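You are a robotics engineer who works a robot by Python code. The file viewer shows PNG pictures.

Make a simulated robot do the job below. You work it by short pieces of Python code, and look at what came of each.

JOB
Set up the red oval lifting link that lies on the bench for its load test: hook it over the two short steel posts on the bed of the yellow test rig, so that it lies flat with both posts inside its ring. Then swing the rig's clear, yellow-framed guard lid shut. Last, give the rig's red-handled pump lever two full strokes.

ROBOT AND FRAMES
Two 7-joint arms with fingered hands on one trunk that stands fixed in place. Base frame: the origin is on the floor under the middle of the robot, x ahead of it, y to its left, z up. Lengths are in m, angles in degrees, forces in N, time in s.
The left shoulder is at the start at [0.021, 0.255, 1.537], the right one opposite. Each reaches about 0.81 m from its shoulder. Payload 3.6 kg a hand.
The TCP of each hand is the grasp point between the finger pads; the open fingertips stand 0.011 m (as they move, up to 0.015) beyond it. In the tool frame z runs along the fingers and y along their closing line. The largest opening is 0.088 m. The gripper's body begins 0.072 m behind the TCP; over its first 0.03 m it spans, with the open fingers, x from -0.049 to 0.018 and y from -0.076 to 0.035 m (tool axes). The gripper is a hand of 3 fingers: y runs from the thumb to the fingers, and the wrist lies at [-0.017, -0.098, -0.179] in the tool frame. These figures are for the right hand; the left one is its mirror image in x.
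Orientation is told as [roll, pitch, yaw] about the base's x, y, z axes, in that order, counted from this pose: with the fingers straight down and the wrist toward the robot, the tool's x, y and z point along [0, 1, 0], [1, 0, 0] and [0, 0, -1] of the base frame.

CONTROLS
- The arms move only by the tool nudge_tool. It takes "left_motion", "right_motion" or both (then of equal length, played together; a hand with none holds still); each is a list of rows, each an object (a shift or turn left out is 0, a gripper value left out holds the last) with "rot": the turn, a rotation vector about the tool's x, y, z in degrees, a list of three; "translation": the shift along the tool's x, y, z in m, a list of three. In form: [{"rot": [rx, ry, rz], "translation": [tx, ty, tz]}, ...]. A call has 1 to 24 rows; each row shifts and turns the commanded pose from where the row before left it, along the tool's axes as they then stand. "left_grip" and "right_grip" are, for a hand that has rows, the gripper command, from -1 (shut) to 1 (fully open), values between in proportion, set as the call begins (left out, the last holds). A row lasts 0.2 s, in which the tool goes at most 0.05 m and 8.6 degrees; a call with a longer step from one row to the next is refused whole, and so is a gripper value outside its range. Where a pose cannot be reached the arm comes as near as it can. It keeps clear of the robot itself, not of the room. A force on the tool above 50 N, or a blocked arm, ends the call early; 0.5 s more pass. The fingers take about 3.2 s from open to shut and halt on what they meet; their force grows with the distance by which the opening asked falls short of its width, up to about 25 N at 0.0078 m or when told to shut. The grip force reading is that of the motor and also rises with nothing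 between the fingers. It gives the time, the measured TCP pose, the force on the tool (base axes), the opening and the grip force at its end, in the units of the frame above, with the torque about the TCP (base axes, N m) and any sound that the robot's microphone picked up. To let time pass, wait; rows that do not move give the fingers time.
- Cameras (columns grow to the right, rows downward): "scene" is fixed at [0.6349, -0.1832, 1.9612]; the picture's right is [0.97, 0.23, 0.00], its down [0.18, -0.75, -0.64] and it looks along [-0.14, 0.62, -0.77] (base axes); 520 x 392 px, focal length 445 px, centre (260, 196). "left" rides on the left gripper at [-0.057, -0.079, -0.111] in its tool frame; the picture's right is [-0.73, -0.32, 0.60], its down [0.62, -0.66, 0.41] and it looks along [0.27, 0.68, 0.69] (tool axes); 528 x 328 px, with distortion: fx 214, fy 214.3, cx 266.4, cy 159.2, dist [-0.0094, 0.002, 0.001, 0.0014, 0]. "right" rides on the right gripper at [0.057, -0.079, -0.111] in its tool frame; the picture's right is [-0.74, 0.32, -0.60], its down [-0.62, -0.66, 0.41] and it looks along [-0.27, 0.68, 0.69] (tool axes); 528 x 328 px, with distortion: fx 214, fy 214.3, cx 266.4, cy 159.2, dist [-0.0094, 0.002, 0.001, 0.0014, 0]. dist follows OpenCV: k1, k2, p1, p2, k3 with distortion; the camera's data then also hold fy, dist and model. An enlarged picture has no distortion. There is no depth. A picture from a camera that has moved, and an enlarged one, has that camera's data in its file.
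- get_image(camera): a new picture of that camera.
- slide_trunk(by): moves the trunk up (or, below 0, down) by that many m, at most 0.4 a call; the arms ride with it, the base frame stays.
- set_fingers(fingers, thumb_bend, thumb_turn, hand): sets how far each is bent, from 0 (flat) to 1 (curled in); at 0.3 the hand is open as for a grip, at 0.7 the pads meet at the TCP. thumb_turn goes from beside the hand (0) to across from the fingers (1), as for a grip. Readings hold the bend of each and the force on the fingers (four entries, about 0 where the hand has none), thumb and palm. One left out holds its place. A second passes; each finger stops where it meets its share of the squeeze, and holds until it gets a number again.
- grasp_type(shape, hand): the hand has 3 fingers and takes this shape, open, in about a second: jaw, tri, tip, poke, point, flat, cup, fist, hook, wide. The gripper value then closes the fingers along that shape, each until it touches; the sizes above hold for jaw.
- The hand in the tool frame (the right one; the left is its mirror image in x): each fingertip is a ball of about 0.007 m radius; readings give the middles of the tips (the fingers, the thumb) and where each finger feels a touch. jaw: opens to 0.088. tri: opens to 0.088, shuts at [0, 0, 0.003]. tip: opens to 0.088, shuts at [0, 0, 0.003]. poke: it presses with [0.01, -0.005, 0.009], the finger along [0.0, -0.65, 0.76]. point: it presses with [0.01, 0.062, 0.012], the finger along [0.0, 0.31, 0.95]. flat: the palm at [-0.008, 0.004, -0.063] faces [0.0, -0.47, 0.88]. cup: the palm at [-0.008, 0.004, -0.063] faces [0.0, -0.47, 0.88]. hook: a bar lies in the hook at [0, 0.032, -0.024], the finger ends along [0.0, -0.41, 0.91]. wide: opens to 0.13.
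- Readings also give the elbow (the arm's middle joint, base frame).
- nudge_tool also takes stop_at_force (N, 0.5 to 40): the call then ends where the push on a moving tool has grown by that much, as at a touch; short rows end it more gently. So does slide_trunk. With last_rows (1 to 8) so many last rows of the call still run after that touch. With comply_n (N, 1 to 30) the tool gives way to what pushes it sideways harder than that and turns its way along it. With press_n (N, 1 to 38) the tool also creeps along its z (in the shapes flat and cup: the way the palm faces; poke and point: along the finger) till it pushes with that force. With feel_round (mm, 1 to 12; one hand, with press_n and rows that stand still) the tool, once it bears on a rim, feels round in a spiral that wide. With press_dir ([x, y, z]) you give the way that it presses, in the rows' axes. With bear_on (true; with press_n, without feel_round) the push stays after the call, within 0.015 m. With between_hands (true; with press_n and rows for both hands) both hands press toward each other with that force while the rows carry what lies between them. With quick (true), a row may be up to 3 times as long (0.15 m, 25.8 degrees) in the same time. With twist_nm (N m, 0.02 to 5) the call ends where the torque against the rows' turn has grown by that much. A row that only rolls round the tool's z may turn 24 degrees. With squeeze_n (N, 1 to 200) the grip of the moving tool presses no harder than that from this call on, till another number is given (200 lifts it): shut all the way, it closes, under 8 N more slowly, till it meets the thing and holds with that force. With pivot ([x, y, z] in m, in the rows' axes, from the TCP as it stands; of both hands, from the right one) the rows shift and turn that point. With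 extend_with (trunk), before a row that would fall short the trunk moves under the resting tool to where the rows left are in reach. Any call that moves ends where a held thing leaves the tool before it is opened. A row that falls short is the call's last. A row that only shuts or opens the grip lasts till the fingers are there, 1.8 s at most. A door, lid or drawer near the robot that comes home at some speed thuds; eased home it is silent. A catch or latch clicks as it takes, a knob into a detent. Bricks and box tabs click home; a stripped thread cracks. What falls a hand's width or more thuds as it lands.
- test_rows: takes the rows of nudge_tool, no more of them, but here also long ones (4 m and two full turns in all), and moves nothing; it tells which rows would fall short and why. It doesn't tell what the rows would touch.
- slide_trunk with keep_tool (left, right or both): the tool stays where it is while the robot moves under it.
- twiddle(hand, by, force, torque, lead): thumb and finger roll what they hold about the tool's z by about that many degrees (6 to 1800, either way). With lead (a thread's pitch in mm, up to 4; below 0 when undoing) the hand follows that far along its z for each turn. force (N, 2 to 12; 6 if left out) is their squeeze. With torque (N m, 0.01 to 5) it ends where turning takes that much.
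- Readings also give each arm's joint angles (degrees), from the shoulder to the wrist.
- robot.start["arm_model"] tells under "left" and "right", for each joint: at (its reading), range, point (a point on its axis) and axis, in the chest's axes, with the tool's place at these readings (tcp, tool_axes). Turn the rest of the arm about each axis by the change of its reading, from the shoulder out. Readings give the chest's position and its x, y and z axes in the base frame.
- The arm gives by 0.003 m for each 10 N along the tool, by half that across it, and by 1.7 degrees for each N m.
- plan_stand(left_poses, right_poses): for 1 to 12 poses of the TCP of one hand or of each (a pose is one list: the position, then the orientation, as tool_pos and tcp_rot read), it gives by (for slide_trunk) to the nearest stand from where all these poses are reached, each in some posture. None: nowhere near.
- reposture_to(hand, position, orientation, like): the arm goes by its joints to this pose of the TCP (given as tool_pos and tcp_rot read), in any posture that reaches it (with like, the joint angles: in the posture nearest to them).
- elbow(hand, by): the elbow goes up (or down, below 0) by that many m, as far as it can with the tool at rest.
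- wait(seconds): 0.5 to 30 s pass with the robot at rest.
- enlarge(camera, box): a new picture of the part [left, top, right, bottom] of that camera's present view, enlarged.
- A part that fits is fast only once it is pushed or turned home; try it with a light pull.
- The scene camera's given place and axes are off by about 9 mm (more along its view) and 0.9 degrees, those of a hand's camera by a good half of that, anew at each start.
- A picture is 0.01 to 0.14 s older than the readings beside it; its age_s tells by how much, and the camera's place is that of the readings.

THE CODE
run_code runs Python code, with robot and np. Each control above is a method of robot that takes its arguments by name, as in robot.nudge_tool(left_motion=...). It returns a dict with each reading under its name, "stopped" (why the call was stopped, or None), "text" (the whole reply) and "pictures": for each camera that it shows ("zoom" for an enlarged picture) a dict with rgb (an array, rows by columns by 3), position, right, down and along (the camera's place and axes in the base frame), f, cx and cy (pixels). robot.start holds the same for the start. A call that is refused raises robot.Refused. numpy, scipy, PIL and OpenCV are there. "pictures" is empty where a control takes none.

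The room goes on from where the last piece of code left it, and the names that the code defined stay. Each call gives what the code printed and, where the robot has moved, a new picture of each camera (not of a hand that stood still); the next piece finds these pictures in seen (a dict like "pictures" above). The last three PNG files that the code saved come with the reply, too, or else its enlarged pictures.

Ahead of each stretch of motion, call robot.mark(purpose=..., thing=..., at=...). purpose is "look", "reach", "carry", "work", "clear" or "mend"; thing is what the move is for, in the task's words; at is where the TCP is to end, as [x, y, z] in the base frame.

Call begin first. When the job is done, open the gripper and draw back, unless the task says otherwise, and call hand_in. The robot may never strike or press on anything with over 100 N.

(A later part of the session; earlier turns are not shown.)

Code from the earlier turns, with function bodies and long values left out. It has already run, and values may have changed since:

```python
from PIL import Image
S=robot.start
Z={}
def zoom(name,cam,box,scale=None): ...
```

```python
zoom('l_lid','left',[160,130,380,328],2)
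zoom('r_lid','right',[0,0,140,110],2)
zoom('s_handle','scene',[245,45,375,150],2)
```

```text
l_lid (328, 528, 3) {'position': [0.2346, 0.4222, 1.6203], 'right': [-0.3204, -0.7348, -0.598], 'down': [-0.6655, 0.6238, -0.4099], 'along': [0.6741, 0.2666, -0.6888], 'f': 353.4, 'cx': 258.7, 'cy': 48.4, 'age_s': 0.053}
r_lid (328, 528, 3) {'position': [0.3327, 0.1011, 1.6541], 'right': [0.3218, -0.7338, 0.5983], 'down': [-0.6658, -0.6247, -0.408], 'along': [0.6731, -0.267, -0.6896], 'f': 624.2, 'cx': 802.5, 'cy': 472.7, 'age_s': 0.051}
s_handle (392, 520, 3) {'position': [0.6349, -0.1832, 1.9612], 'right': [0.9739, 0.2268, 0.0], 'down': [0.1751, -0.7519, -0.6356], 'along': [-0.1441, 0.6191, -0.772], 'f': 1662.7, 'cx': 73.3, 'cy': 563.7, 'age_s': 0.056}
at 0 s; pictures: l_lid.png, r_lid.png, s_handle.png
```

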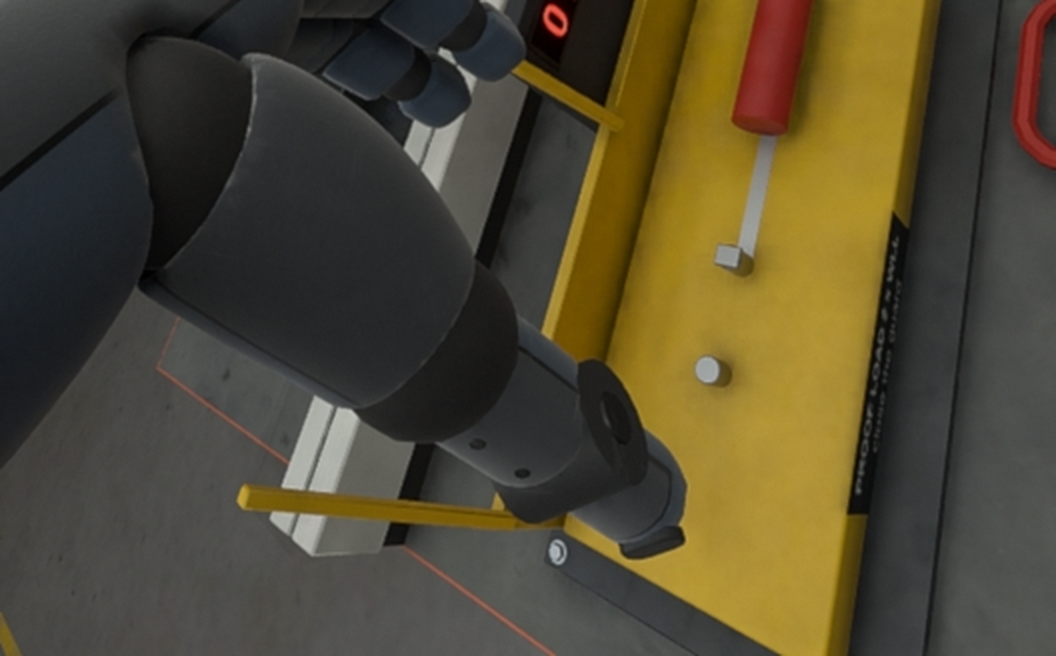

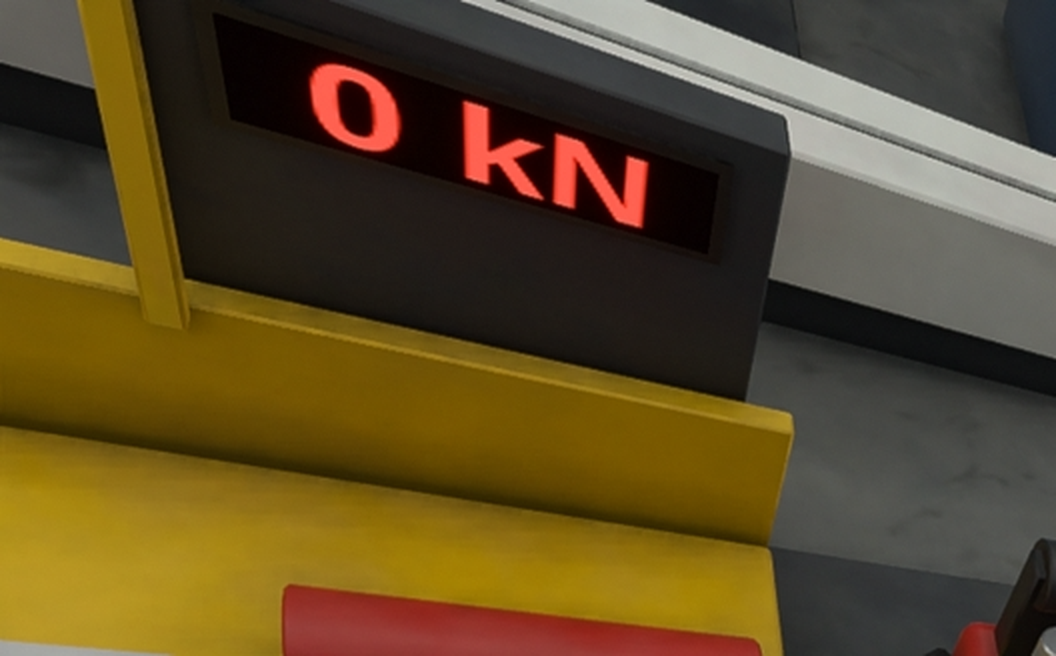

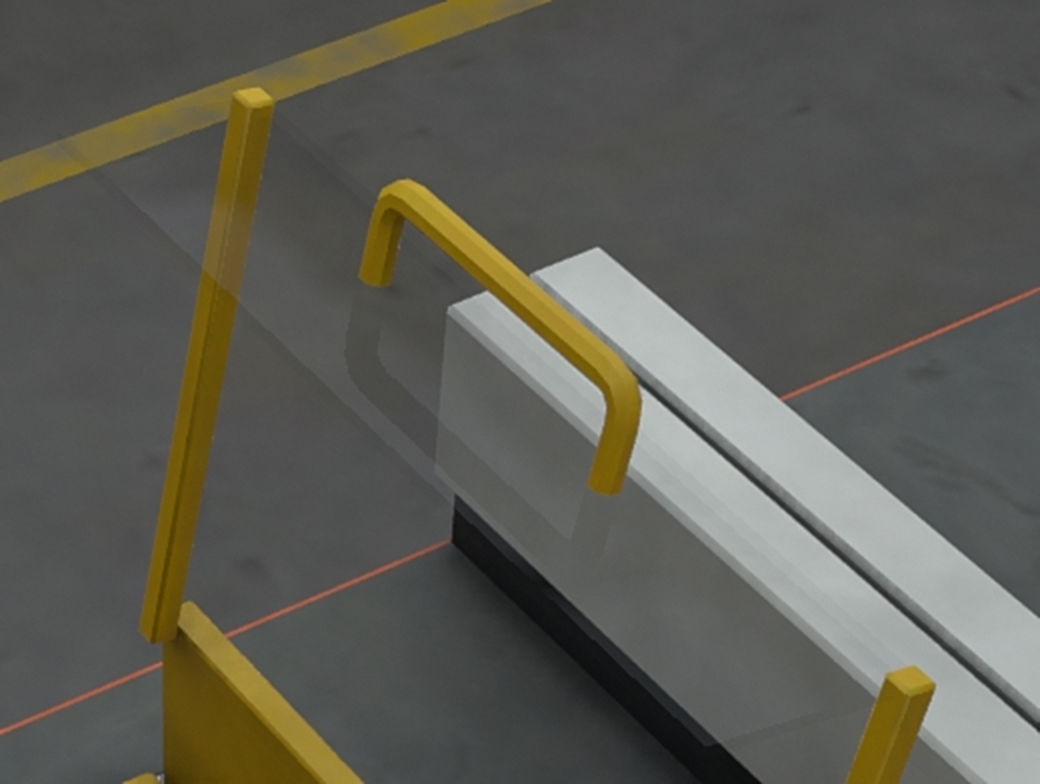

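```python
import cv2
from scipy.spatial.transform import Rotation as Rot
from scipy.optimize import least_squares
np.set_printoptions(precision=4,suppress=True,linewidth=160)
Z['scene0']=S['pictures']['scene'];Z['left0']=S['pictures']['left'];Z['right0']=S['pictures']['right']
SC={'scene0':3,'left0':3,'right0':3}
def camof(n): return {'s':'scene','l':'left','r':'right'}[n[0]]
def normxy(n,uv):
    p=Z[n]; s=SC.get(n,2)
    u,v=uv[0]/s,uv[1]/s
    if 'dist' in p:
        K=np.array([[p['f'],0,p['cx']],[0,p['fy'],p['cy']],[0,0,1]])
        return cv2.undistortPoints(np.array([[[u,v]]],float),K,np.array(p['dist']))[0,0]
    return np.array([(u-p['cx'])/p['f'],(v-p['cy'])/p['f']])
CORR={c:np.zeros(6) for c in('scene','left','right')}
def campose(n,corr=None):
    p=Z[n]; c=(corr or CORR)[camof(n)]
    R=np.array([p['right'],p['down'],p['along']]).T
    U,_,Vt=np.linalg.svd(R);R=U@Vt
    return np.array(p['position'])+R@c[:3], R@Rot.from_rotvec(c[3:]).as_matrix()
def ray(n,uv,corr=None):
    o,R=campose(n,corr); d=R@np.r_[normxy(n,uv),1]; return o,d/np.linalg.norm(d)
def tri(obs,corr=None):
    A=np.zeros((3,3));b=np.zeros(3)
    for n,uv in obs:
        o,d=ray(n,uv,corr);M=np.eye(3)-np.outer(d,d);A+=M;b+=M@o
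    X=np.linalg.solve(A,b)
    return X,[np.linalg.norm(np.cross(X-ray(n,uv,corr)[0],ray(n,uv,corr)[1])) for n,uv in obs]
def onz(n,uv,z):
    o,d=ray(n,uv); return o+d*(z-o[2])/d[2]
def proj(n,X,corr=None):
    o,R=campose(n,corr);p=Z[n];s=SC.get(n,2)
    q=(np.atleast_2d(X)-o)@R
    if 'dist' in p:
        K=np.array([[p['f'],0,p['cx']],[0,p['fy'],p['cy']],[0,0,1]])
        return cv2.projectPoints(q,np.zeros(3),np.zeros(3),K,np.array(p['dist']))[0][:,0]*s
    return (q[:,:2]/q[:,2:]*p['f']+[p['cx'],p['cy']])*s
OBS={
'postA':[('s_posts',(303,231)),('l_posts',(436,508))],
'postB':[('s_posts',(548,510)),('l_posts',(489,225))],
'boltFR':[('l_pump',(692,395)),('r_pump',(525,582))],
'boltBR':[('scene0',(1335,1057)),('l_pump',(276,472))],
'piston':[('s_pump',(768,360)),('l_pump',(366,394)),('r_pump',(424,185))],
'leverEnd':[('s_pump',(160,510)),('r_pump',(736,394))],
'valve':[('s_pump',(345,730)),('l_pump',(626,457)),('r_pump',(404,517))],
'bedFR':[('s_pump',(137,360)),('l_link',(128,70)),('r_pump',(143,489))],
'railLtop':[('s_handle',(252,97)),('l_lid',(244,497))],
'railRbot':[('s_lid',(581,717)),('l_lid',(622,124)),('r_lid',(165,325))],
'wallR':[('r_lid',(792,422)),('l_pump',(168,567)),('scene0',(1190,797))],
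'k1':[('s_link',(272,330)),('l_link',(652,447)),('r_link',(375,518))],
'k2':[('s_link',(437,610)),('l_link',(662,203)),('r_link',(697,467))],
'k3':[('s_link',(533,180)),('l_link',(348,437)),('r_link',(372,289))],
'k4':[('s_link',(708,455)),('l_link',(368,210)),('r_link',(682,262))],
}
for k,o in OBS.items():
    X,e=tri(o);print(k,X,np.array(e))
def BA(OBS,extra=None):
    names=list(OBS);cams=['scene','left','right']
    x0=np.r_[np.concatenate([CORR[c] for c in cams]),np.concatenate([tri(OBS[k])[0] for k in names])]
    def res(x):
        corr={c:x[6*i:6*i+6] for i,c in enumerate(cams)};P={k:x[18+3*i:21+3*i] for i,k in enumerate(names)}
        r=[]
        for c in cams:
            f=1 if c=='scene' else .55
            r+=list(corr[c][:3]/(np.array([.005,.005,.008])*f))+list(corr[c][3:]/(np.radians(.52)*f))
        for k in names:
            for n,uv in OBS[k]:
                o,R=campose(n,corr);q=(P[k]-o)@R
                sg=2.0/(Z[n]['f']*SC.get(n,2))
                r+=list((q[:2]/q[2]-normxy(n,uv))/np.hypot(sg,.0006))
        if extra:r+=extra(P)
        return np.array(r)
    s=least_squares(res,x0);x=s.x
    cov=np.linalg.inv(s.jac.T@s.jac);sd=np.sqrt(np.diag(cov))
    print('cost',s.cost,len(s.fun)-len(x))
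    return {c:x[6*i:6*i+6] for i,c in enumerate(cams)},{k:x[18+3*i:21+3*i] for i,k in enumerate(names)},{k:sd[18+3*i:21+3*i] for i,k in enumerate(names)}
def extra(P):
    r=[(P['k1'][2]-P[k][2])/.0005 for k in('k2','k3','k4')]+[(P['boltFR'][2]-P['boltBR'][2])/.0005]
    return r
corr,P,sd=BA(OBS,extra)
for c in corr:print(c,corr[c][:3],np.degrees(corr[c][3:]))
for k in P:print(k,P[k],sd[k],np.array(tri(OBS[k],corr)[1]))
```

```text
postA [0.4446 0.6189 0.9771] [0.0018 0.0018]
postB [0.5147 0.5443 0.9911] [0.0013 0.0013]
boltFR [0.7423 0.0794 0.9404] [0.0019 0.0019]
boltBR [0.9707 0.2855 0.9246] [0.0007 0.0007]
piston [0.8213 0.2389 1.0611] [0.0025 0.004  0.0054]
leverEnd [0.656  0.0745 1.2763] [0.0005 0.0005]
valve [0.7252 0.1445 0.9555] [0.0036 0.0036 0.0055]
bedFR [0.6489 0.2356 0.9701] [0.0029 0.0029 0.005 ]
railLtop [0.4356 0.8504 1.2813] [0.0099 0.0099]
railRbot [0.6608 0.5525 1.0516] [0.0046 0.0038 0.0059]
wallR [0.8231 0.41   1.0592] [0.0034 0.0032 0.0019]
k1 [0.4398 0.2162 0.9131] [0.0059 0.0048 0.0063]
k2 [0.5052 0.1498 0.9173] [0.0057 0.0044 0.0058]
k3 [0.5007 0.2767 0.9105] [0.0052 0.0044 0.0056]
k4 [0.5672 0.2087 0.9144] [0.0048 0.0041 0.0063]
cost 10.779944157553658 37
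scene [-0.0017 -0.0036 -0.0074] [ 0.6645 -0.4544  0.3508]
left [0.0024 0.0004 0.0051] [-0.0072 -0.0452  0.1143]
right [ 0.0005 -0.0013 -0.003 ] [ 0.1604 -0.0498  0.0632]
postA [0.4344 0.6079 1.0145] [0.0039 0.005  0.0082] [0.0004 0.0004]
postB [0.5025 0.5391 1.021 ] [0.0041 0.0043 0.0077] [0.0001 0.0001]
boltFR [0.7442 0.0819 0.9376] [0.0062 0.0038 0.0093] [0. 0.]
boltBR [0.9544 0.2899 0.9376] [0.0083 0.0039 0.0093] [0.0001 0.0001]
piston [0.81   0.2425 1.0719] [0.0062 0.0032 0.007 ] [0.0009 0.0008 0.0005]
leverEnd [0.6464 0.0774 1.2903] [0.0042 0.0029 0.0046] [0.0001 0.0001]
valve [0.7146 0.15   0.9696] [0.0055 0.0033 0.0081] [0.0002 0.0004 0.0003]
bedFR [0.6385 0.2395 0.9866] [0.0048 0.0031 0.0078] [0.0004 0.0004 0.0005]
railLtop [0.428  0.8315 1.3041] [0.0038 0.0075 0.0058] [0.0001 0.0001]
railRbot [0.6487 0.5487 1.0707] [0.0051 0.0047 0.0074] [0.0007 0.0005 0.001 ]
wallR [0.8109 0.4099 1.0729] [0.0064 0.0038 0.0073] [0.0016 0.0007 0.0012]
k1 [0.4331 0.2205 0.9342] [0.0036 0.003  0.0081] [0.0002 0.0001 0.0003]
k2 [0.4976 0.1555 0.9344] [0.0039 0.0031 0.0082] [0.0001 0.0002 0.0003]
k3 [0.4922 0.2791 0.934 ] [0.0039 0.0031 0.0082] [0.0007 0.0009 0.0004]
k4 [0.5578 0.2132 0.9341] [0.0043 0.0031 0.0082] [0.0003 0.0003 0.0005]
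at 0 s; pictures: none, as the robot has not moved
```

```python
CORR=corr
zb=P['bedFR'][2]
FL=onz('scene0',(588,530),zb); FR=P['bedFR']; BL=onz('s_lid',(272,461),zb); BR=onz('s_pump',(697,5),zb)
print(FL,FR,BL,BR)
u=(FR-FL);u[2]=0;print(np.linalg.norm(u));u/=np.linalg.norm(u);v=np.array([-u[1],u[0],0]);ez=np.array([0,0,1.])
print('u',u,np.degrees(np.arctan2(v[1],v[0])))
RG=np.array([u,v,ez])
def rig(X):return RG@X
for k in P:print(k,rig(P[k]))
for X in(FL,FR,BL,BR):print(rig(X))
def onplane(n,uv,nrm,c):
    o,d=ray(n,uv);return o+d*(c-o@nrm)/(d@nrm)
uL=rig(P['railLtop'])[0];uR=rig(P['railRbot'])[0]
print('railLbot',rig(onplane('s_handle',(158,635),u,uL)),'railRtop',rig(onplane('s_handle',(910,680),u,uR)))
# handle: symmetric about lid middle
um=(uL+uR)/2
def sym(a,b):
    f=lambda h:(rig(onplane('s_handle',a,u,um-h[0]))-rig(onplane('s_handle',b,u,um+h[0])))[1:]
    h=least_squares(f,[.06]).x[0]
    print(h,rig(onplane('s_handle',a,u,um-h)),rig(onplane('s_handle',b,u,um+h)))
sym((375,277),(606,484));sym((392,183),(629,380))
print('skirt',rig(onplane('s_handle',(55,143),u,uL)),rig(onplane('s_handle',(712,750),u,uR)))
# link thickness
zl=P['k1'][2]-.008
for n,a,b,c,d in[('l_link',(331,330),(386,330),(627,330),(691,330))]:
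    o=ray(n,a)[0]
    X=[rig(onz(n,q,zl)) for q in(a,b,c,d)];print(X)
    for p_,q_ in((a,b),(c,d)):
        d1=RG@ray(n,p_)[1];d2=RG@ray(n,q_)[1]
        a1=np.arctan2(d1[1],-d1[2]);a2=np.arctan2(d2[1],-d2[2]);print('thick',abs(a1-a2)*(o[2]-zl)/np.cos((a1+a2)/2))
print('lever root',*tri([('s_pump',(832,283)),('l_pump',(329,368)),('r_pump',(440,122))]))
print('grip start',*tri([('s_pump',(437,415)),('l_pump',(570,104)),('r_pump',(608,275))]))
print('bench edge',rig(onz('l_link',(793,330),.917)),rig(onz('s_link',(190,460),.917)))
print('postA base',rig(onz('s_posts',(303,307),zb)),rig(onz('l_posts',(468,518),zb)))
print('postB base',rig(onz('s_posts',(544,605),zb)),rig(onz('l_posts',(523,247),zb)))
```

```text
[0.2314 0.6509 0.9866] [0.6385 0.2395 0.9866] [0.3961 0.8107 0.9866] [0.7989 0.4007 0.9866]
0.5787886704340336
u [ 0.7035 -0.7107  0.    ] 44.706871123377134
postA [-0.1264  0.7363  1.0145]
postB [-0.0296  0.7364  1.021 ]
boltFR [0.4653 0.5865 0.9376]
boltBR [0.4654 0.8823 0.9376]
piston [0.3975 0.7463 1.0719]
leverEnd [0.3997 0.5139 1.2903]
valve [0.3961 0.6134 0.9696]
bedFR [0.279  0.6223 0.9866]
railLtop [-0.2899  0.8891  1.3041]
railRbot [0.0664 0.847  1.0707]
wallR [0.2791 0.8647 1.0729]
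k1 [0.1479 0.4629 0.9342]
k2 [0.2395 0.463  0.9344]
k3 [0.1479 0.5462 0.934 ]
k4 [0.2409 0.5464 0.9341]
[-0.2998  0.6223  0.9866]
[0.279  0.6223 0.9866]
[-0.2976  0.8518  0.9866]
[0.2772 0.8497 0.9866]
railLbot [-0.2899  0.848   1.0724] railRtop [0.0664 0.8912 1.3007]
0.06365790364579907 [-0.1754  0.8639  1.3071] [-0.0481  0.8642  1.3073]
0.062389010139383444 [-0.1741  0.8679  1.3426] [-0.0493  0.8694  1.3439]
skirt [-0.2899  0.8085  1.314 ] [0.0664 0.8162 1.3101]
[array([0.1938, 0.5551, 0.9262]), array([0.1941, 0.5382, 0.9262]), array([0.1949, 0.4706, 0.9262]), array([0.1952, 0.4543, 0.9262])]
thick 0.016807322946035985
thick 0.01631334763252677
lever root [0.8199 0.2529 1.1038] [np.float64(0.0002588088713887557), np.float64(0.00027865133487595334), np.float64(0.0004398967215265537)]
grip start [0.7059 0.1381 1.2272] [np.float64(0.00035747735717676536), np.float64(0.0003880472984341453), np.float64(0.0006450022143536099)]
bench edge [0.1998 0.4291 0.917 ] [0.1618 0.4281 0.917 ]
postA base [-0.1279  0.7364  0.9866] [-0.1261  0.7372  0.9866]
postB base [-0.0308  0.7368  0.9866] [-0.0292  0.7377  0.9866]
at 0 s; pictures: none, as the robot has not moved
```

```python
def W(a,b,c):return a*u+b*v+c*ez
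YAW=np.degrees(np.arctan2(v[1],v[0]))
R0=np.array([[0,1,0],[1,0,0],[0,0,-1.]]).T
def Rof(rpy):return Rot.from_euler('xyz',rpy,degrees=True).as_matrix()@R0
def rpyof(R):return Rot.from_matrix(R@R0.T).as_euler('xyz',degrees=True)
AM=S['arm_model']
def fk(hand,q,chest,cax=np.eye(3)):
    m=AM[hand];R=np.eye(3);t=np.zeros(3);pts=[]
    for i in range(7):
        a=np.array(m['axis'][i]);a=a/np.linalg.norm(a);p=np.array(m['point'][i])
        pts.append(R@p+t)
        Ri=Rot.from_rotvec(a*np.radians(q[i]-m['at'][i])).as_matrix()
        t=t+R@(p-Ri@p);R=R@Ri
    C=np.array(cax).T
    return C@(R@np.array(m['tcp'])+t)+chest, C@R@np.array(m['tool_axes']).T, np.array(pts)@C.T+chest
def ik(hand,p,R,q0,chest,cax=np.eye(3),w=1e-4):
    rg=np.array(AM[hand]['range']);q0=np.clip(q0,rg[:,0]+2.1,rg[:,1]-2.1)
    def f(q):
        pp,RR,_=fk(hand,q,chest,cax)
        return np.r_[(pp-p)*10,Rot.from_matrix(RR@R.T).as_rotvec()*2,(q-q0)*w]
    s=least_squares(f,q0,bounds=(rg[:,0]+2,rg[:,1]-2))
    return s.x,np.linalg.norm(s.fun[:6])
print(fk('left',S['left_joint angles'],np.array(S['chest position']),S['chest axes'])[:2])
def pose(p,rpy):return [float(x) for x in list(p)+list(rpy)]
LP=[pose(W(.194,.5046,.925),[0,0,YAW]),pose(W(-.078,.7366,.995),[0,0,YAW]),pose(W(-.112,.869,1.342),[0,-40,YAW]),pose(W(-.112,.575,1.04),[0,-55,YAW])]
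print(robot.plan_stand(left_poses=LP)['text'])
for p in LP:print(p,robot.plan_stand(left_poses=[p])['text'])
print(Rof([0,-40,YAW]))
for dz in(-.1,-.15,-.2,-.25,-.3):
    ch=np.array(S['chest position'])+[0,0,dz];q=np.array(S['left_joint angles'])
    print(dz)
    for p in LP:
        q,e=ik('left',np.array(p[:3]),Rof(p[3:]),q,ch);print('  ',q.round(0),round(e,4),fk('left',q,ch)[2][3])
```

```text
(array([0.3097, 0.4782, 1.5108]), array([[ 0.0013,  1.    , -0.001 ],
       [ 1.    , -0.0012,  0.0018],
       [ 0.0018, -0.001 , -1.    ]]))
by: -0.2
[0.49510195531122225, 0.21709724513914172, 0.925, 0.0, 0.0, 44.706871123377134] by: -0.2
[0.4686413184655193, 0.5736191023901662, 0.995, 0.0, 0.0, 44.706871123377134] by: -0.2
[0.5388216817557864, 0.6909241602881362, 1.342, 0.0, -40.0, 44.706871123377134] by: -0.1
[0.32987143793162654, 0.4841010580828357, 1.04, 0.0, -55.0, 44.706871123377134] by: -0.1
[[-0.7035  0.5444  0.4568]
 [ 0.7107  0.5389  0.4522]
 [-0.      0.6428 -0.766 ]]
-0.1
   [ 20.   5. -27.  70. -23. -74.  74.] 0.0001 [0.1491 0.2675 1.1513]
   [ 14.  41.  -5.  71.  16. -58.  44.] 0.0 [0.1067 0.457  1.2127]
   [ 30.  56.   1.  83.   5. -54.  42.] 0.0 [0.1326 0.5141 1.3001]
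   [-22.  46. -27. 104. -69. -80. 118.] 0.0001 [-0.0391  0.4725  1.218 ]
-0.15
   [ 20.   7. -28.  81. -20. -83.  71.] 0.0001 [0.1505 0.2806 1.1028]
   [ 14.  42.  -0.  80.  17. -67.  42.] 0.0 [0.1028 0.4636 1.1673]
   [ 38.  56.   1.  83.   8. -59.  35.] 0.0 [0.1505 0.5139 1.2665]
   [-27.  49. -20. 115. -65. -80. 111.] 0.0001 [-0.0522  0.4854  1.1858]
-0.2
   [ 22.   9. -29.  90. -17. -92.  69.] 0.0001 [0.1602 0.2923 1.0587]
   [ 15.  42.   4.  86.  18. -75.  39.] 0.0 [0.1065 0.4681 1.1231]
   [ 48.  55.   0.  81.   9. -64.  28.] 0.0 [0.173  0.5099 1.2364]
   [-34.  40.  -4. 125. -64. -70.  98.] 0.0001 [-0.0896  0.4569  1.1225]
-0.25
   [  26.   11.  -30.   96.  -13. -101.   67.] 0.0001 [0.1763 0.3024 1.0191]
   [ 18.  43.   7.  90.  19. -83.  36.] 0.0 [0.1166 0.4721 1.0816]
   [ 58.  53.  -1.  78.   9. -68.  21.] 0.0 [0.1974 0.5028 1.2124]
   [-17. -18.  34. 134. -21. -19.  16.] 0.0001 [-0.044   0.1776  0.9896]
-0.3
   [  30.   13.  -31.  101.  -10. -109.   66.] 0.0001 [0.1974 0.3109 0.9844]
   [ 23.  44.   9.  93.  20. -91.  34.] 0.0 [0.1314 0.4767 1.0445]
   [ 70.  50.  -4.  72.   7. -71.  16.] 0.0 [0.2196 0.4935 1.1963]
   [  11.   88.  -59.  142.  -36. -107.  116.] 0.0001 [0.0409 0.5668 1.2059]
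at 0 s; pictures: scene
```

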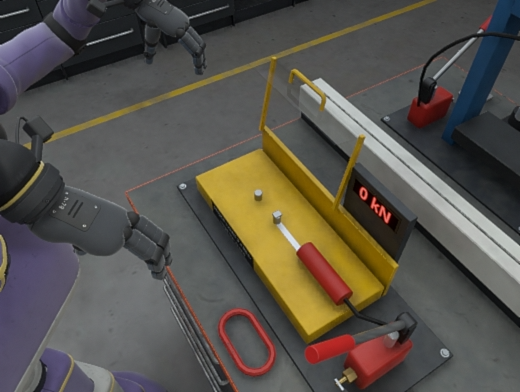

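```python
zoom('r_gap','right',[50,165,130,215],2)
zoom('l_gap','left',[385,125,465,175],2)
zoom('r_corner','right',[160,150,215,185],2)
```

```text
r_gap (328, 528, 3) {'position': [0.3327, 0.1011, 1.6541], 'right': [0.3218, -0.7338, 0.5983], 'down': [-0.6658, -0.6247, -0.408], 'along': [0.6731, -0.267, -0.6896], 'f': 1381.3, 'cx': 1413.8, 'cy': -34.9, 'age_s': 0.051}
l_gap (328, 528, 3) {'position': [0.2346, 0.4222, 1.6203], 'right': [-0.3204, -0.7348, -0.598], 'down': [-0.6655, 0.6238, -0.4099], 'along': [0.6741, 0.2666, -0.6888], 'f': 1400.7, 'cx': -776.5, 'cy': 225.6, 'age_s': 0.053}
r_corner (328, 528, 3) {'position': [0.3327, 0.1011, 1.6541], 'right': [0.3218, -0.7338, 0.5983], 'down': [-0.6658, -0.6247, -0.408], 'along': [0.6731, -0.267, -0.6896], 'f': 1999.1, 'cx': 1003.7, 'cy': 86.9, 'age_s': 0.051}
at 0 s; pictures: r_gap.png, l_gap.png, r_corner.png
```

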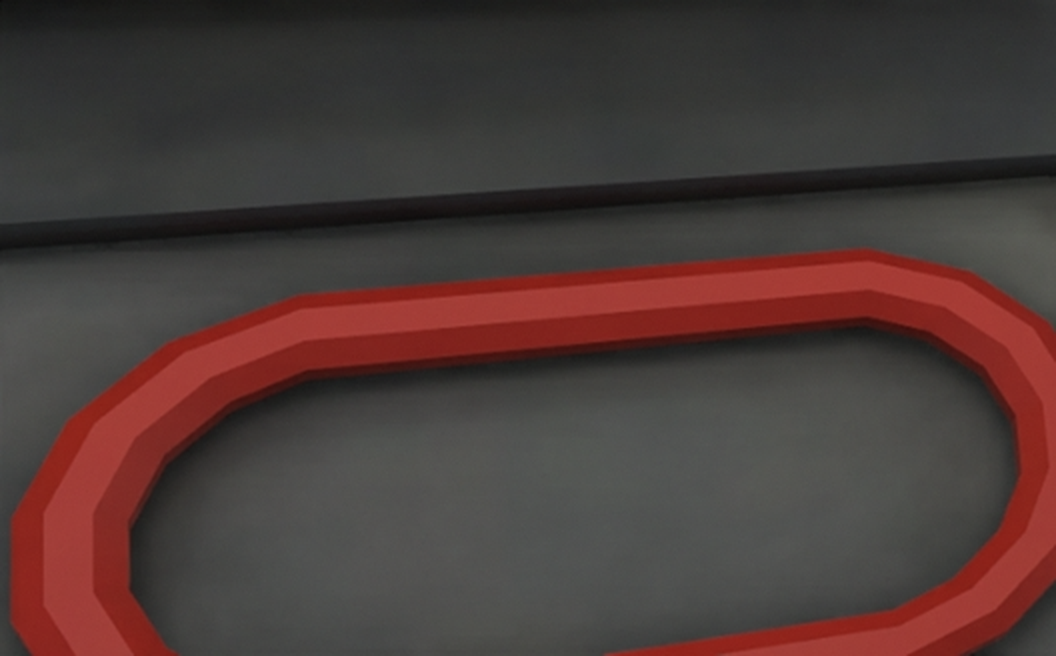

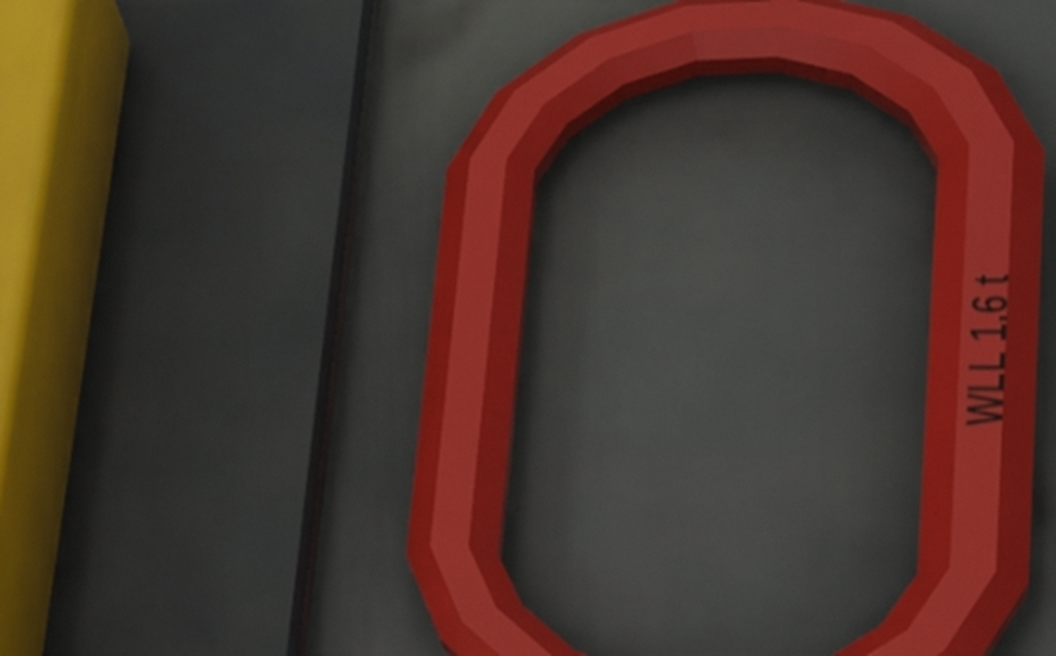

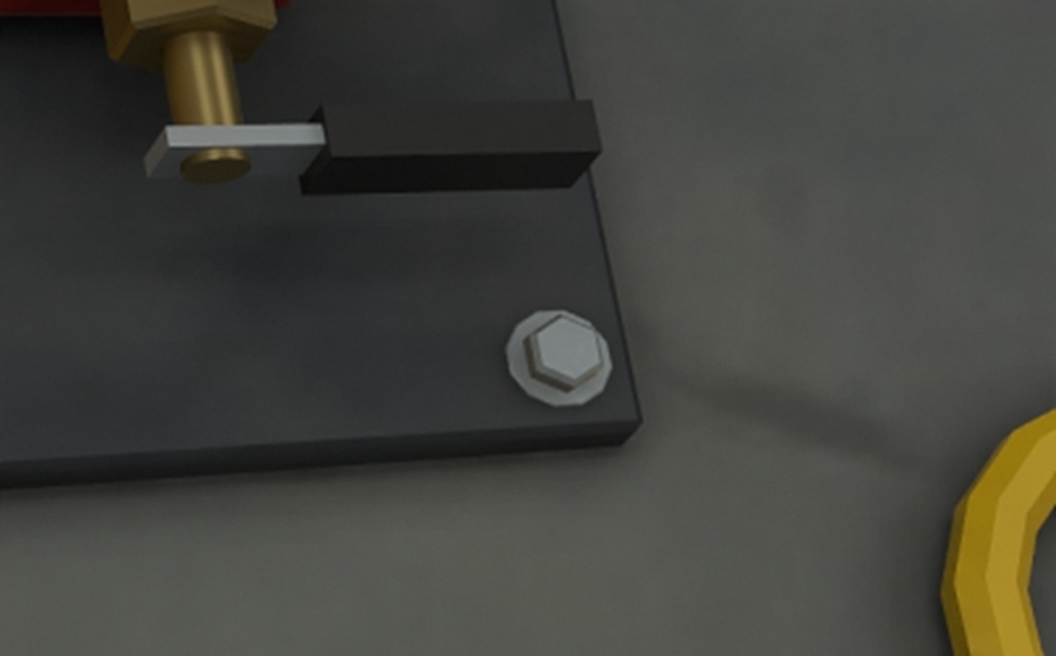

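```python
zbench=.918
a=onz('r_corner',(622,445),zbench);print(rig(a), rig(onplane('r_corner',(640,420),v,a@v)))
a=onz('r_gap',(528,213),zbench);print(rig(a), rig(onplane('r_gap',(528,190),v,a@v)))
a=onz('l_gap',(339,330),zbench);print(rig(a), rig(onplane('l_gap',(324,330),v,a@v)))
print(rig(onz('s_link',(745,362),zbench)))
from scipy.interpolate import CubicSpline,PchipInterpolator
from scipy.spatial.transform import Slerp
CMD={h:(np.array(S[h+'_tool_pos']),Rof(S[h+'_tcp_rot'])) for h in('left','right')}
LAST=S
def torows(start,poses):
    p,R=start;rows=[]
    for p2,R2 in poses:
        rows.append({'translation':(R.T@(p2-p)).tolist(),'rot':np.degrees(Rot.from_matrix(R.T@R2).as_rotvec()).tolist()});p,R=p2,R2
    return rows
def path(start,way,step=.04,rstep=7,n=None,ease=.5):
    ps=np.array([start[0]]+[w[0] for w in way]);Rs=Rot.from_matrix([start[1]]+[w[1] for w in way])
    d=[max(np.linalg.norm(ps[i+1]-ps[i])/step,np.degrees((Rs[i].inv()*Rs[i+1]).magnitude())/rstep,1e-3) for i in range(len(way))]
    s=np.r_[0,np.cumsum(d)];f=PchipInterpolator(s,ps);sl=Slerp(s,Rs)
    n=n or max(1,int(np.ceil(s[-1])))
    while True:
        t=np.arange(1,n+1)/n;t=(1-ease)*t+ease*(3*t**2-2*t**3);t=np.minimum(t*s[-1],s[-1])
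        poses=[(f(x),sl(x).as_matrix()) for x in t];rows=torows(start,poses)
        if max(np.linalg.norm(r['translation']) for r in rows)<.0495 and max(np.linalg.norm(r['rot']) for r in rows)<8.5:return poses
        n+=1
def show(r,h='left'):
    global LAST;LAST=r
    print('t',r['t'],'stopped',r['stopped'],'| rig',rig(np.array(r[h+'_tool_pos'])))
    for l in r['text'].split('\n'):
        if not l.startswith('right' if h=='left' else 'left'):print('  ',l)
def meas(h='left',r=None):
    r=r or LAST;return np.array(r[h+'_tool_pos']),Rof(r[h+'_tcp_rot'])
def go(poses,h='left',grip=None,**kw):
    a={h+'_motion':torows(CMD[h],poses)}
    if grip is not None:a[h+'_grip']=grip
    r=robot.nudge_tool(**a,**kw);show(r,h)
    CMD[h]=poses[-1] if not r['stopped'] else meas(h,r)
    print('err',rig(meas(h)[0]-poses[-1][0]))
    return r
def test(poses,h='left'):
    print(robot.test_rows(**{h+'_motion':torows(CMD[h],poses)})['text'])
Rd=Rof([0,0,YAW])
test([(W(.194,.50,1.0),Rd),(W(.194,.50,.925),Rd),(W(.194,.5,1.06),Rd),(W(-.078,.7366,1.06),Rd),(W(-.078,.7366,.995),Rd)])
```

```text
[0.482  0.5729 0.918 ] [0.4806 0.5729 0.9318]
[0.183  0.5725 0.918 ] [0.1828 0.5725 0.9326]
[0.206  0.5731 0.918 ] [0.197  0.5731 0.9364]
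[0.2194 0.5731 0.918 ]
every row is in reach
left fingertips at the last pose, as now bent (base frame): [[0.513, 0.601, 0.994], [0.499, 0.616, 0.994], [0.433, 0.537, 0.996]]
at 0 s; pictures: scene
```

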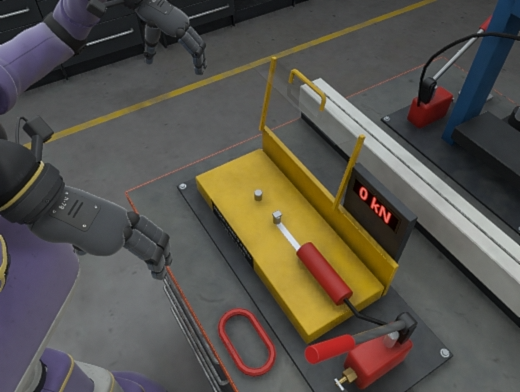

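```python
PV=np.array([.398,.772,1.097])
def lever(a,r):a=np.radians(a);return W(PV[0],PV[1]-r*np.cos(a),PV[2]+r*np.sin(a))
def Ru(a):return Rot.from_rotvec(u*np.radians(a)).as_matrix()
for dz in(-.1,-.15,-.2):
    ch=np.array(S['chest position'])+[0,0,dz]
    print('dz',dz)
    for name,h,Rb,r_,q0 in[('L side -30','left',Rof([0,-30,YAW-90]),.275,[40,20,-40,80,0,-60,0]),('L side -60','left',Rof([0,-60,YAW-90]),.275,[40,20,-40,80,0,-60,0]),('R end-on','right',Rof([0,-90,YAW]),.29,[40,20,-40,80,-100,60,-90]),('R end-on 60','right',Rof([0,-60,YAW]),.29,[40,20,-40,80,-100,60,-90]),('R top','right',Rof([0,0,YAW+90]),.275,[40,20,-40,80,-100,60,-90])]:
        q=np.array(q0,float);out=[]
        for a in(37,18,0,-10):
            q,e=ik(h,lever(a,r_),Ru(-a)@Rb,q,ch);out.append(f'{q.round(0)} {e:.3f}')
        print('  ',name,*out,sep='\n      ')
```

```text
dz -0.1
  
      L side -30
      [ 66.   1.   6.  30.  62. -67. -36.] 0.000
      [ 47.  -2.  -1.  55.  55. -61. -41.] 0.000
      [ 38.  -4.  -5.  56.  53. -47. -59.] 0.000
      [ 37.  -4.  -6.  49.  57. -38. -76.] 0.000
  
      L side -60
      [ 43.  -5.  11.  59.  77. -47. -43.] 0.000
      [ 36.  -9.  12.  57.  83. -49. -76.] 0.000
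      [  38.   -9.   19.   37.   92.  -54. -117.] 0.000
      [  47.   -6.   27.   11.   96.  -57. -145.] 0.101
  
      R end-on
      [  66.    3.  -69.   52. -156.   -0. -146.] 0.000
      [  49.   -1.  -59.   39. -155.  -35. -163.] 0.000
      [  47.  -10.  -69.   11. -142.  -65. -166.] 0.535
      [  43.  -10.  -69.   11. -141.  -68. -169.] 1.022
  
      R end-on 60
      [  90.   -3. -103.   44.  -90.   21. -170.] 0.105
      [  58.    8.  -68.   60. -135.    9. -170.] 0.000
      [  51.   -2.  -76.   28. -143.  -36. -162.] 0.000
      [  48.  -10.  -80.   11. -137.  -50. -164.] 0.392
  
      R top
      [  96.  -14. -145.   17. -162.  -81.  -93.] 2.283
      [  90.  -11. -145.   21. -162.  -72. -113.] 1.710
      [  82.  -10. -145.   23. -162.  -59. -133.] 1.323
      [  77.  -10. -145.   21. -162.  -52. -143.] 1.179
dz -0.15
  
      L side -30
      [ 68.   2.   4.  37.  62. -70. -28.] 0.000
      [ 49.  -1.  -4.  61.  54. -64. -33.] 0.000
      [ 39.  -1.  -9.  65.  50. -51. -48.] 0.000
      [ 36.  -1. -12.  61.  51. -42. -60.] 0.000
  
      L side -60
      [ 45.  -2.   5.  65.  73. -46. -30.] 0.000
      [ 35.  -6.   4.  67.  80. -45. -62.] 0.000
      [  34.   -8.   10.   54.   90.  -49. -100.] 0.000
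      [  38.   -8.   15.   38.   95.  -54. -125.] 0.000
  
      R end-on
      [  71.    5.  -70.   57. -152.    5. -143.] 0.000
      [  49.    4.  -55.   53. -155.  -24. -164.] 0.000
      [  50.  -11.  -67.   11. -144.  -66. -164.] 0.310
      [  46.  -11.  -67.   11. -142.  -70. -168.] 0.782
  
      R end-on 60
      [  94.   -2.  -99.   45.  -90.   26. -170.] 0.112
      [  62.   10.  -66.   66. -138.   16. -164.] 0.000
      [  50.    6.  -67.   49. -144.  -22. -168.] 0.000
      [  51.  -10.  -76.   11. -142.  -51. -160.] 0.151
  
      R top
      [  99.  -14. -145.   16. -162.  -84.  -90.] 2.269
      [  94.  -12. -145.   20. -162.  -77. -109.] 1.663
      [  87.  -10. -145.   23. -162.  -64. -128.] 1.257
      [  82.  -10. -145.   22. -162.  -56. -138.] 1.095
dz -0.2
  
      L side -30
      [ 72.   2.   2.  38.  61. -73. -22.] 0.000
      [ 53.   0.  -5.  64.  53. -67. -26.] 0.000
      [ 42.   1. -11.  71.  47. -56. -39.] 0.000
      [ 38.   1. -14.  69.  46. -47. -49.] 0.000
  
      L side -60
      [ 48.   1.   0.  69.  69. -45. -19.] 0.000
      [ 37.  -2.  -2.  73.  76. -42. -48.] 0.000
      [ 33.  -5.   2.  65.  87. -44. -86.] 0.000
      [  34.   -6.    6.   55.   93.  -48. -109.] 0.000
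  
      R end-on
      [  77.    6.  -72.   59. -147.    9. -143.] 0.000
      [  50.    6.  -52.   62. -153.  -15. -165.] 0.000
      [  52.  -12.  -57.   11. -155.  -66. -161.] 0.102
      [  48.  -12.  -55.   11. -154.  -70. -165.] 0.557
  
      R end-on 60
      [  98.   -2.  -95.   45.  -90.   31. -170.] 0.139
      [  67.   12.  -68.   70. -138.   20. -158.] 0.000
      [  49.    9.  -61.   61. -145.  -11. -170.] 0.000
      [  50.   -2.  -66.   31. -149.  -41. -163.] 0.000
  
      R top
      [  85.    0.  -58.   59.  -90.   79. -170.] 3.345
      [  98.  -12. -145.   18. -162.  -81. -105.] 1.633
      [  91.  -10. -145.   22. -162.  -69. -124.] 1.204
      [  87.  -10. -145.   22. -162.  -61. -134.] 1.028
at 0 s; pictures: none, as the robot has not moved
```

```python
robot.mark(purpose='reach',thing='red oval lifting link',at=W(.194,.502,.925).tolist())
r=robot.slide_trunk(by=-.15);print(r['text']);LAST=r
r=robot.grasp_type(shape='wide',hand='left');show(r)
CMD={h:meas(h) for h in CMD}
ps=path(CMD['left'],[(W(.13,.505,1.14),Rof([0,0,YAW-5])),(W(.194,.50,1.0),Rd)])
print(len(ps));test(ps)
```

```text
t: 2.4
left_tool_pos: [0.3129, 0.478, 1.3606]
left_tcp_rot: [-0.1, 0.2, 0.0]
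left_contact_force: [0.9, -0.1, 0.0]
left_wrist_torque: [0.02, -0.01, -0.03]
left_width: 0.0878
left_finger_force: 0.2
left_shape: jaw
left_bend: [0.3, 0.3, 0.97]
left_finger forces: [0.0, 0.0, 0.1, 0.0, 0.0, 0.1]
left_fingertips: [[-0.01, 0.0508, 0.0028], [0.0099, 0.0511, 0.0036], [-0.0002, -0.0515, 0.0006]]
left_joint angles: [9.2, 70.3, 44.2, 122.4, 82.3, -110.6, 19.1]
left_elbow: [0.0579, 0.5548, 1.301]
right_tool_pos: [0.4112, 0.043, 1.3942]
right_tcp_rot: [-0.1, 0.1, 0.0]
right_contact_force: [-1.1, 0.1, 0.0]
right_wrist_torque: [0.0, -0.03, 0.03]
right_width: 0.0877
right_finger_force: 0.0
right_shape: jaw
right_bend: [0.3, 0.3, 0.97]
right_finger forces: [0.1, 0.0, 0.0, 0.1, 0.0, 0.1]
right_fingertips: [[0.0096, 0.0514, 0.0027], [-0.0092, 0.0511, 0.0029], [-0.0007, -0.0511, 0.001]]
right_joint angles: [118.3, 6.5, -83.3, 97.2, -98.9, 96.7, -90.5]
right_elbow: [0.3049, -0.2592, 1.5327]
trunk travel left (down, up): [-0.528, 0.229]
chest position: [0.0088, 0.0014, 1.3863]
chest axes: [[0.9998, 0.0, -0.0188], [0.0, 1.0, -0.0014], [0.0188, 0.0014, 0.9998]]
t 3.3 stopped None | rig [-0.1195  0.5613  1.3595]
   t: 3.3
   left_tool_pos: [0.3149, 0.4798, 1.3595]
   left_tcp_rot: [-0.1, 0.2, 0.0]
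   left_contact_force: [-0.7, -0.7, 1.1]
   left_wrist_torque: [-0.01, -0.01, -0.04]
   left_width: 0.1287
   left_finger_force: 0.0
   left_shape: wide
   left_bend: [0.15, 0.0, 1.0]
   left_finger forces: [0.1, 0.0, 0.0, 0.0, 0.1, 0.0]
   left_fingertips: [[-0.0098, 0.0706, -0.0097], [0.0102, 0.0714, -0.0097], [0.001, -0.071, -0.0122]]
   left_joint angles: [9.1, 70.4, 44.1, 122.3, 82.2, -110.5, 19.0]
   left_elbow: [0.0568, 0.5555, 1.3019]
   trunk travel left (down, up): [-0.528, 0.229]
   chest position: [0.009, 0.0014, 1.3862]
   chest axes: [[0.9998, 0.0, -0.019], [0.0, 1.0, -0.0015], [0.019, 0.0015, 0.9998]]
13
left hand would fall short: row 10, 11, 12, 13 (row 10: joint 1, 2 at its end (1 is at the shoulder); short by 0.031 m and 1.0 degrees; another posture of the arm reaches the last pose; with extend_with the robot looks for a place from which the rows are in reach)
left fingertips at the last pose, as now bent (base frame): [[0.548, 0.255, 1.012], [0.534, 0.269, 1.012], [0.439, 0.163, 1.014]]
at 3 s; pictures: scene, right, left
```

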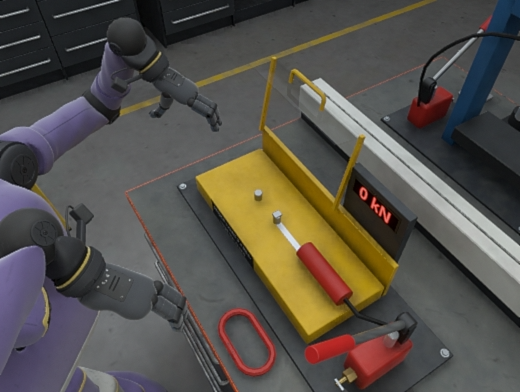

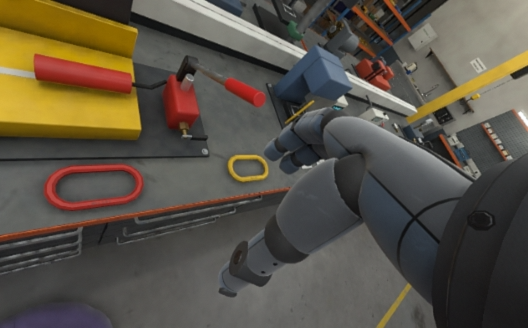

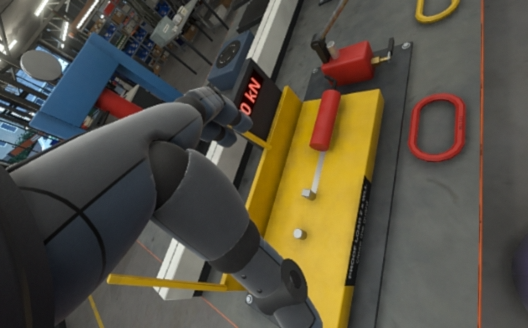

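```python
for way in([(W(.194,.50,1.0),Rd)],[(W(.05,.55,1.16),Rof([0,0,25])),(W(.194,.50,1.0),Rd)],[(W(.14,.53,1.12),Rof([0,-5,30])),(W(.194,.50,1.0),Rd)]):
    ps=path(CMD['left'],way);print(len(ps));test(ps+[(W(.194,.50,.925),Rd),(W(.194,.5,1.06),Rd),(W(-.078,.7366,1.06),Rd),(W(-.078,.7366,.995),Rd)])
ch=np.array(LAST['chest position']);cax=LAST['chest axes'];q=np.array(LAST['left_joint angles'])
for p,R in ps:
    q,e=ik('left',p,R,q,ch,cax);print(q.round(0),round(e,3),fk('left',q,ch,cax)[2][3])
zoom('l_link2','left',[380,80,500,175],2)
zoom('r_link2','right',[30,130,165,220],2)
zoom('l_posts2','left',[265,170,365,255],2)
```

```text
13
every row is in reach
left fingertips at the last pose, as now bent (base frame): [[0.525, 0.615, 1.008], [0.511, 0.629, 1.008], [0.416, 0.523, 1.009]]
13
every row is in reach
left fingertips at the last pose, as now bent (base frame): [[0.525, 0.615, 1.008], [0.511, 0.629, 1.008], [0.416, 0.523, 1.009]]
13
every row is in reach
left fingertips at the last pose, as now bent (base frame): [[0.525, 0.615, 1.008], [0.511, 0.629, 1.008], [0.416, 0.523, 1.009]]
[   8.   71.   39.  124.   79. -106.   23.] 0.0 [0.0592 0.5548 1.3066]
[   8.   73.   32.  126.   76. -100.   30.] 0.0 [0.06   0.557  1.3156]
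[  9.  79.  20. 129.  72. -91.  40.] 0.0 [0.0605 0.5617 1.3404]
[ -6.  96.  19. 130.  71. -72.  57.] 0.0 [0.0589 0.5627 1.4275]
[-23. 109.  24. 130.  64. -63.  75.] 0.0 [0.0959 0.5445 1.4802]
[-36. 119.  29. 129.  57. -61.  92.] 0.0 [0.1458 0.5195 1.5017]
[-48. 128.  34. 126.  51. -63. 106.] 0.0 [0.1953 0.4907 1.5024]
[-57. 135.  37. 123.  48. -65. 117.] 0.0 [0.2381 0.4601 1.4897]
[-64. 144.  37. 118.  47. -67. 127.] 0.0 [0.2731 0.4242 1.4765]
[-64. 145.  34. 116.  49. -60. 132.] 0.295 [0.2763 0.4193 1.4769]
[-64. 145.  32. 115.  49. -54. 135.] 0.598 [0.2761 0.4201 1.476 ]
[-64. 145.  30. 115.  50. -50. 138.] 0.858 [0.2758 0.4208 1.4753]
[-64. 145.  28. 115.  51. -47. 140.] 1.057 [0.2757 0.4213 1.4749]
l_link2 (328, 528, 3) {'position': [0.234, 0.4221, 1.4724], 'right': [-0.3191, -0.7368, -0.596], 'down': [-0.6666, 0.6216, -0.4115], 'along': [0.6737, 0.2661, -0.6894], 'f': 734.1, 'cx': -333.7, 'cy': 274.2, 'age_s': 0.056}
r_link2 (328, 528, 3) {'position': [0.332, 0.1019, 1.5043], 'right': [0.319, -0.7326, 0.6012], 'down': [-0.6648, -0.6251, -0.4091], 'along': [0.6755, -0.2692, -0.6864], 'f': 772.7, 'cx': 880.5, 'cy': 107.4, 'age_s': 0.054}
l_posts2 (328, 528, 3) {'position': [0.234, 0.4221, 1.4724], 'right': [-0.3191, -0.7368, -0.596], 'down': [-0.6666, 0.6216, -0.4115], 'along': [0.6737, 0.2661, -0.6894], 'f': 826.9, 'cx': 76.2, 'cy': -41.6, 'age_s': 0.056}
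at 3 s; pictures: scene, l_link2.png, r_link2.png, l_posts2.png
```

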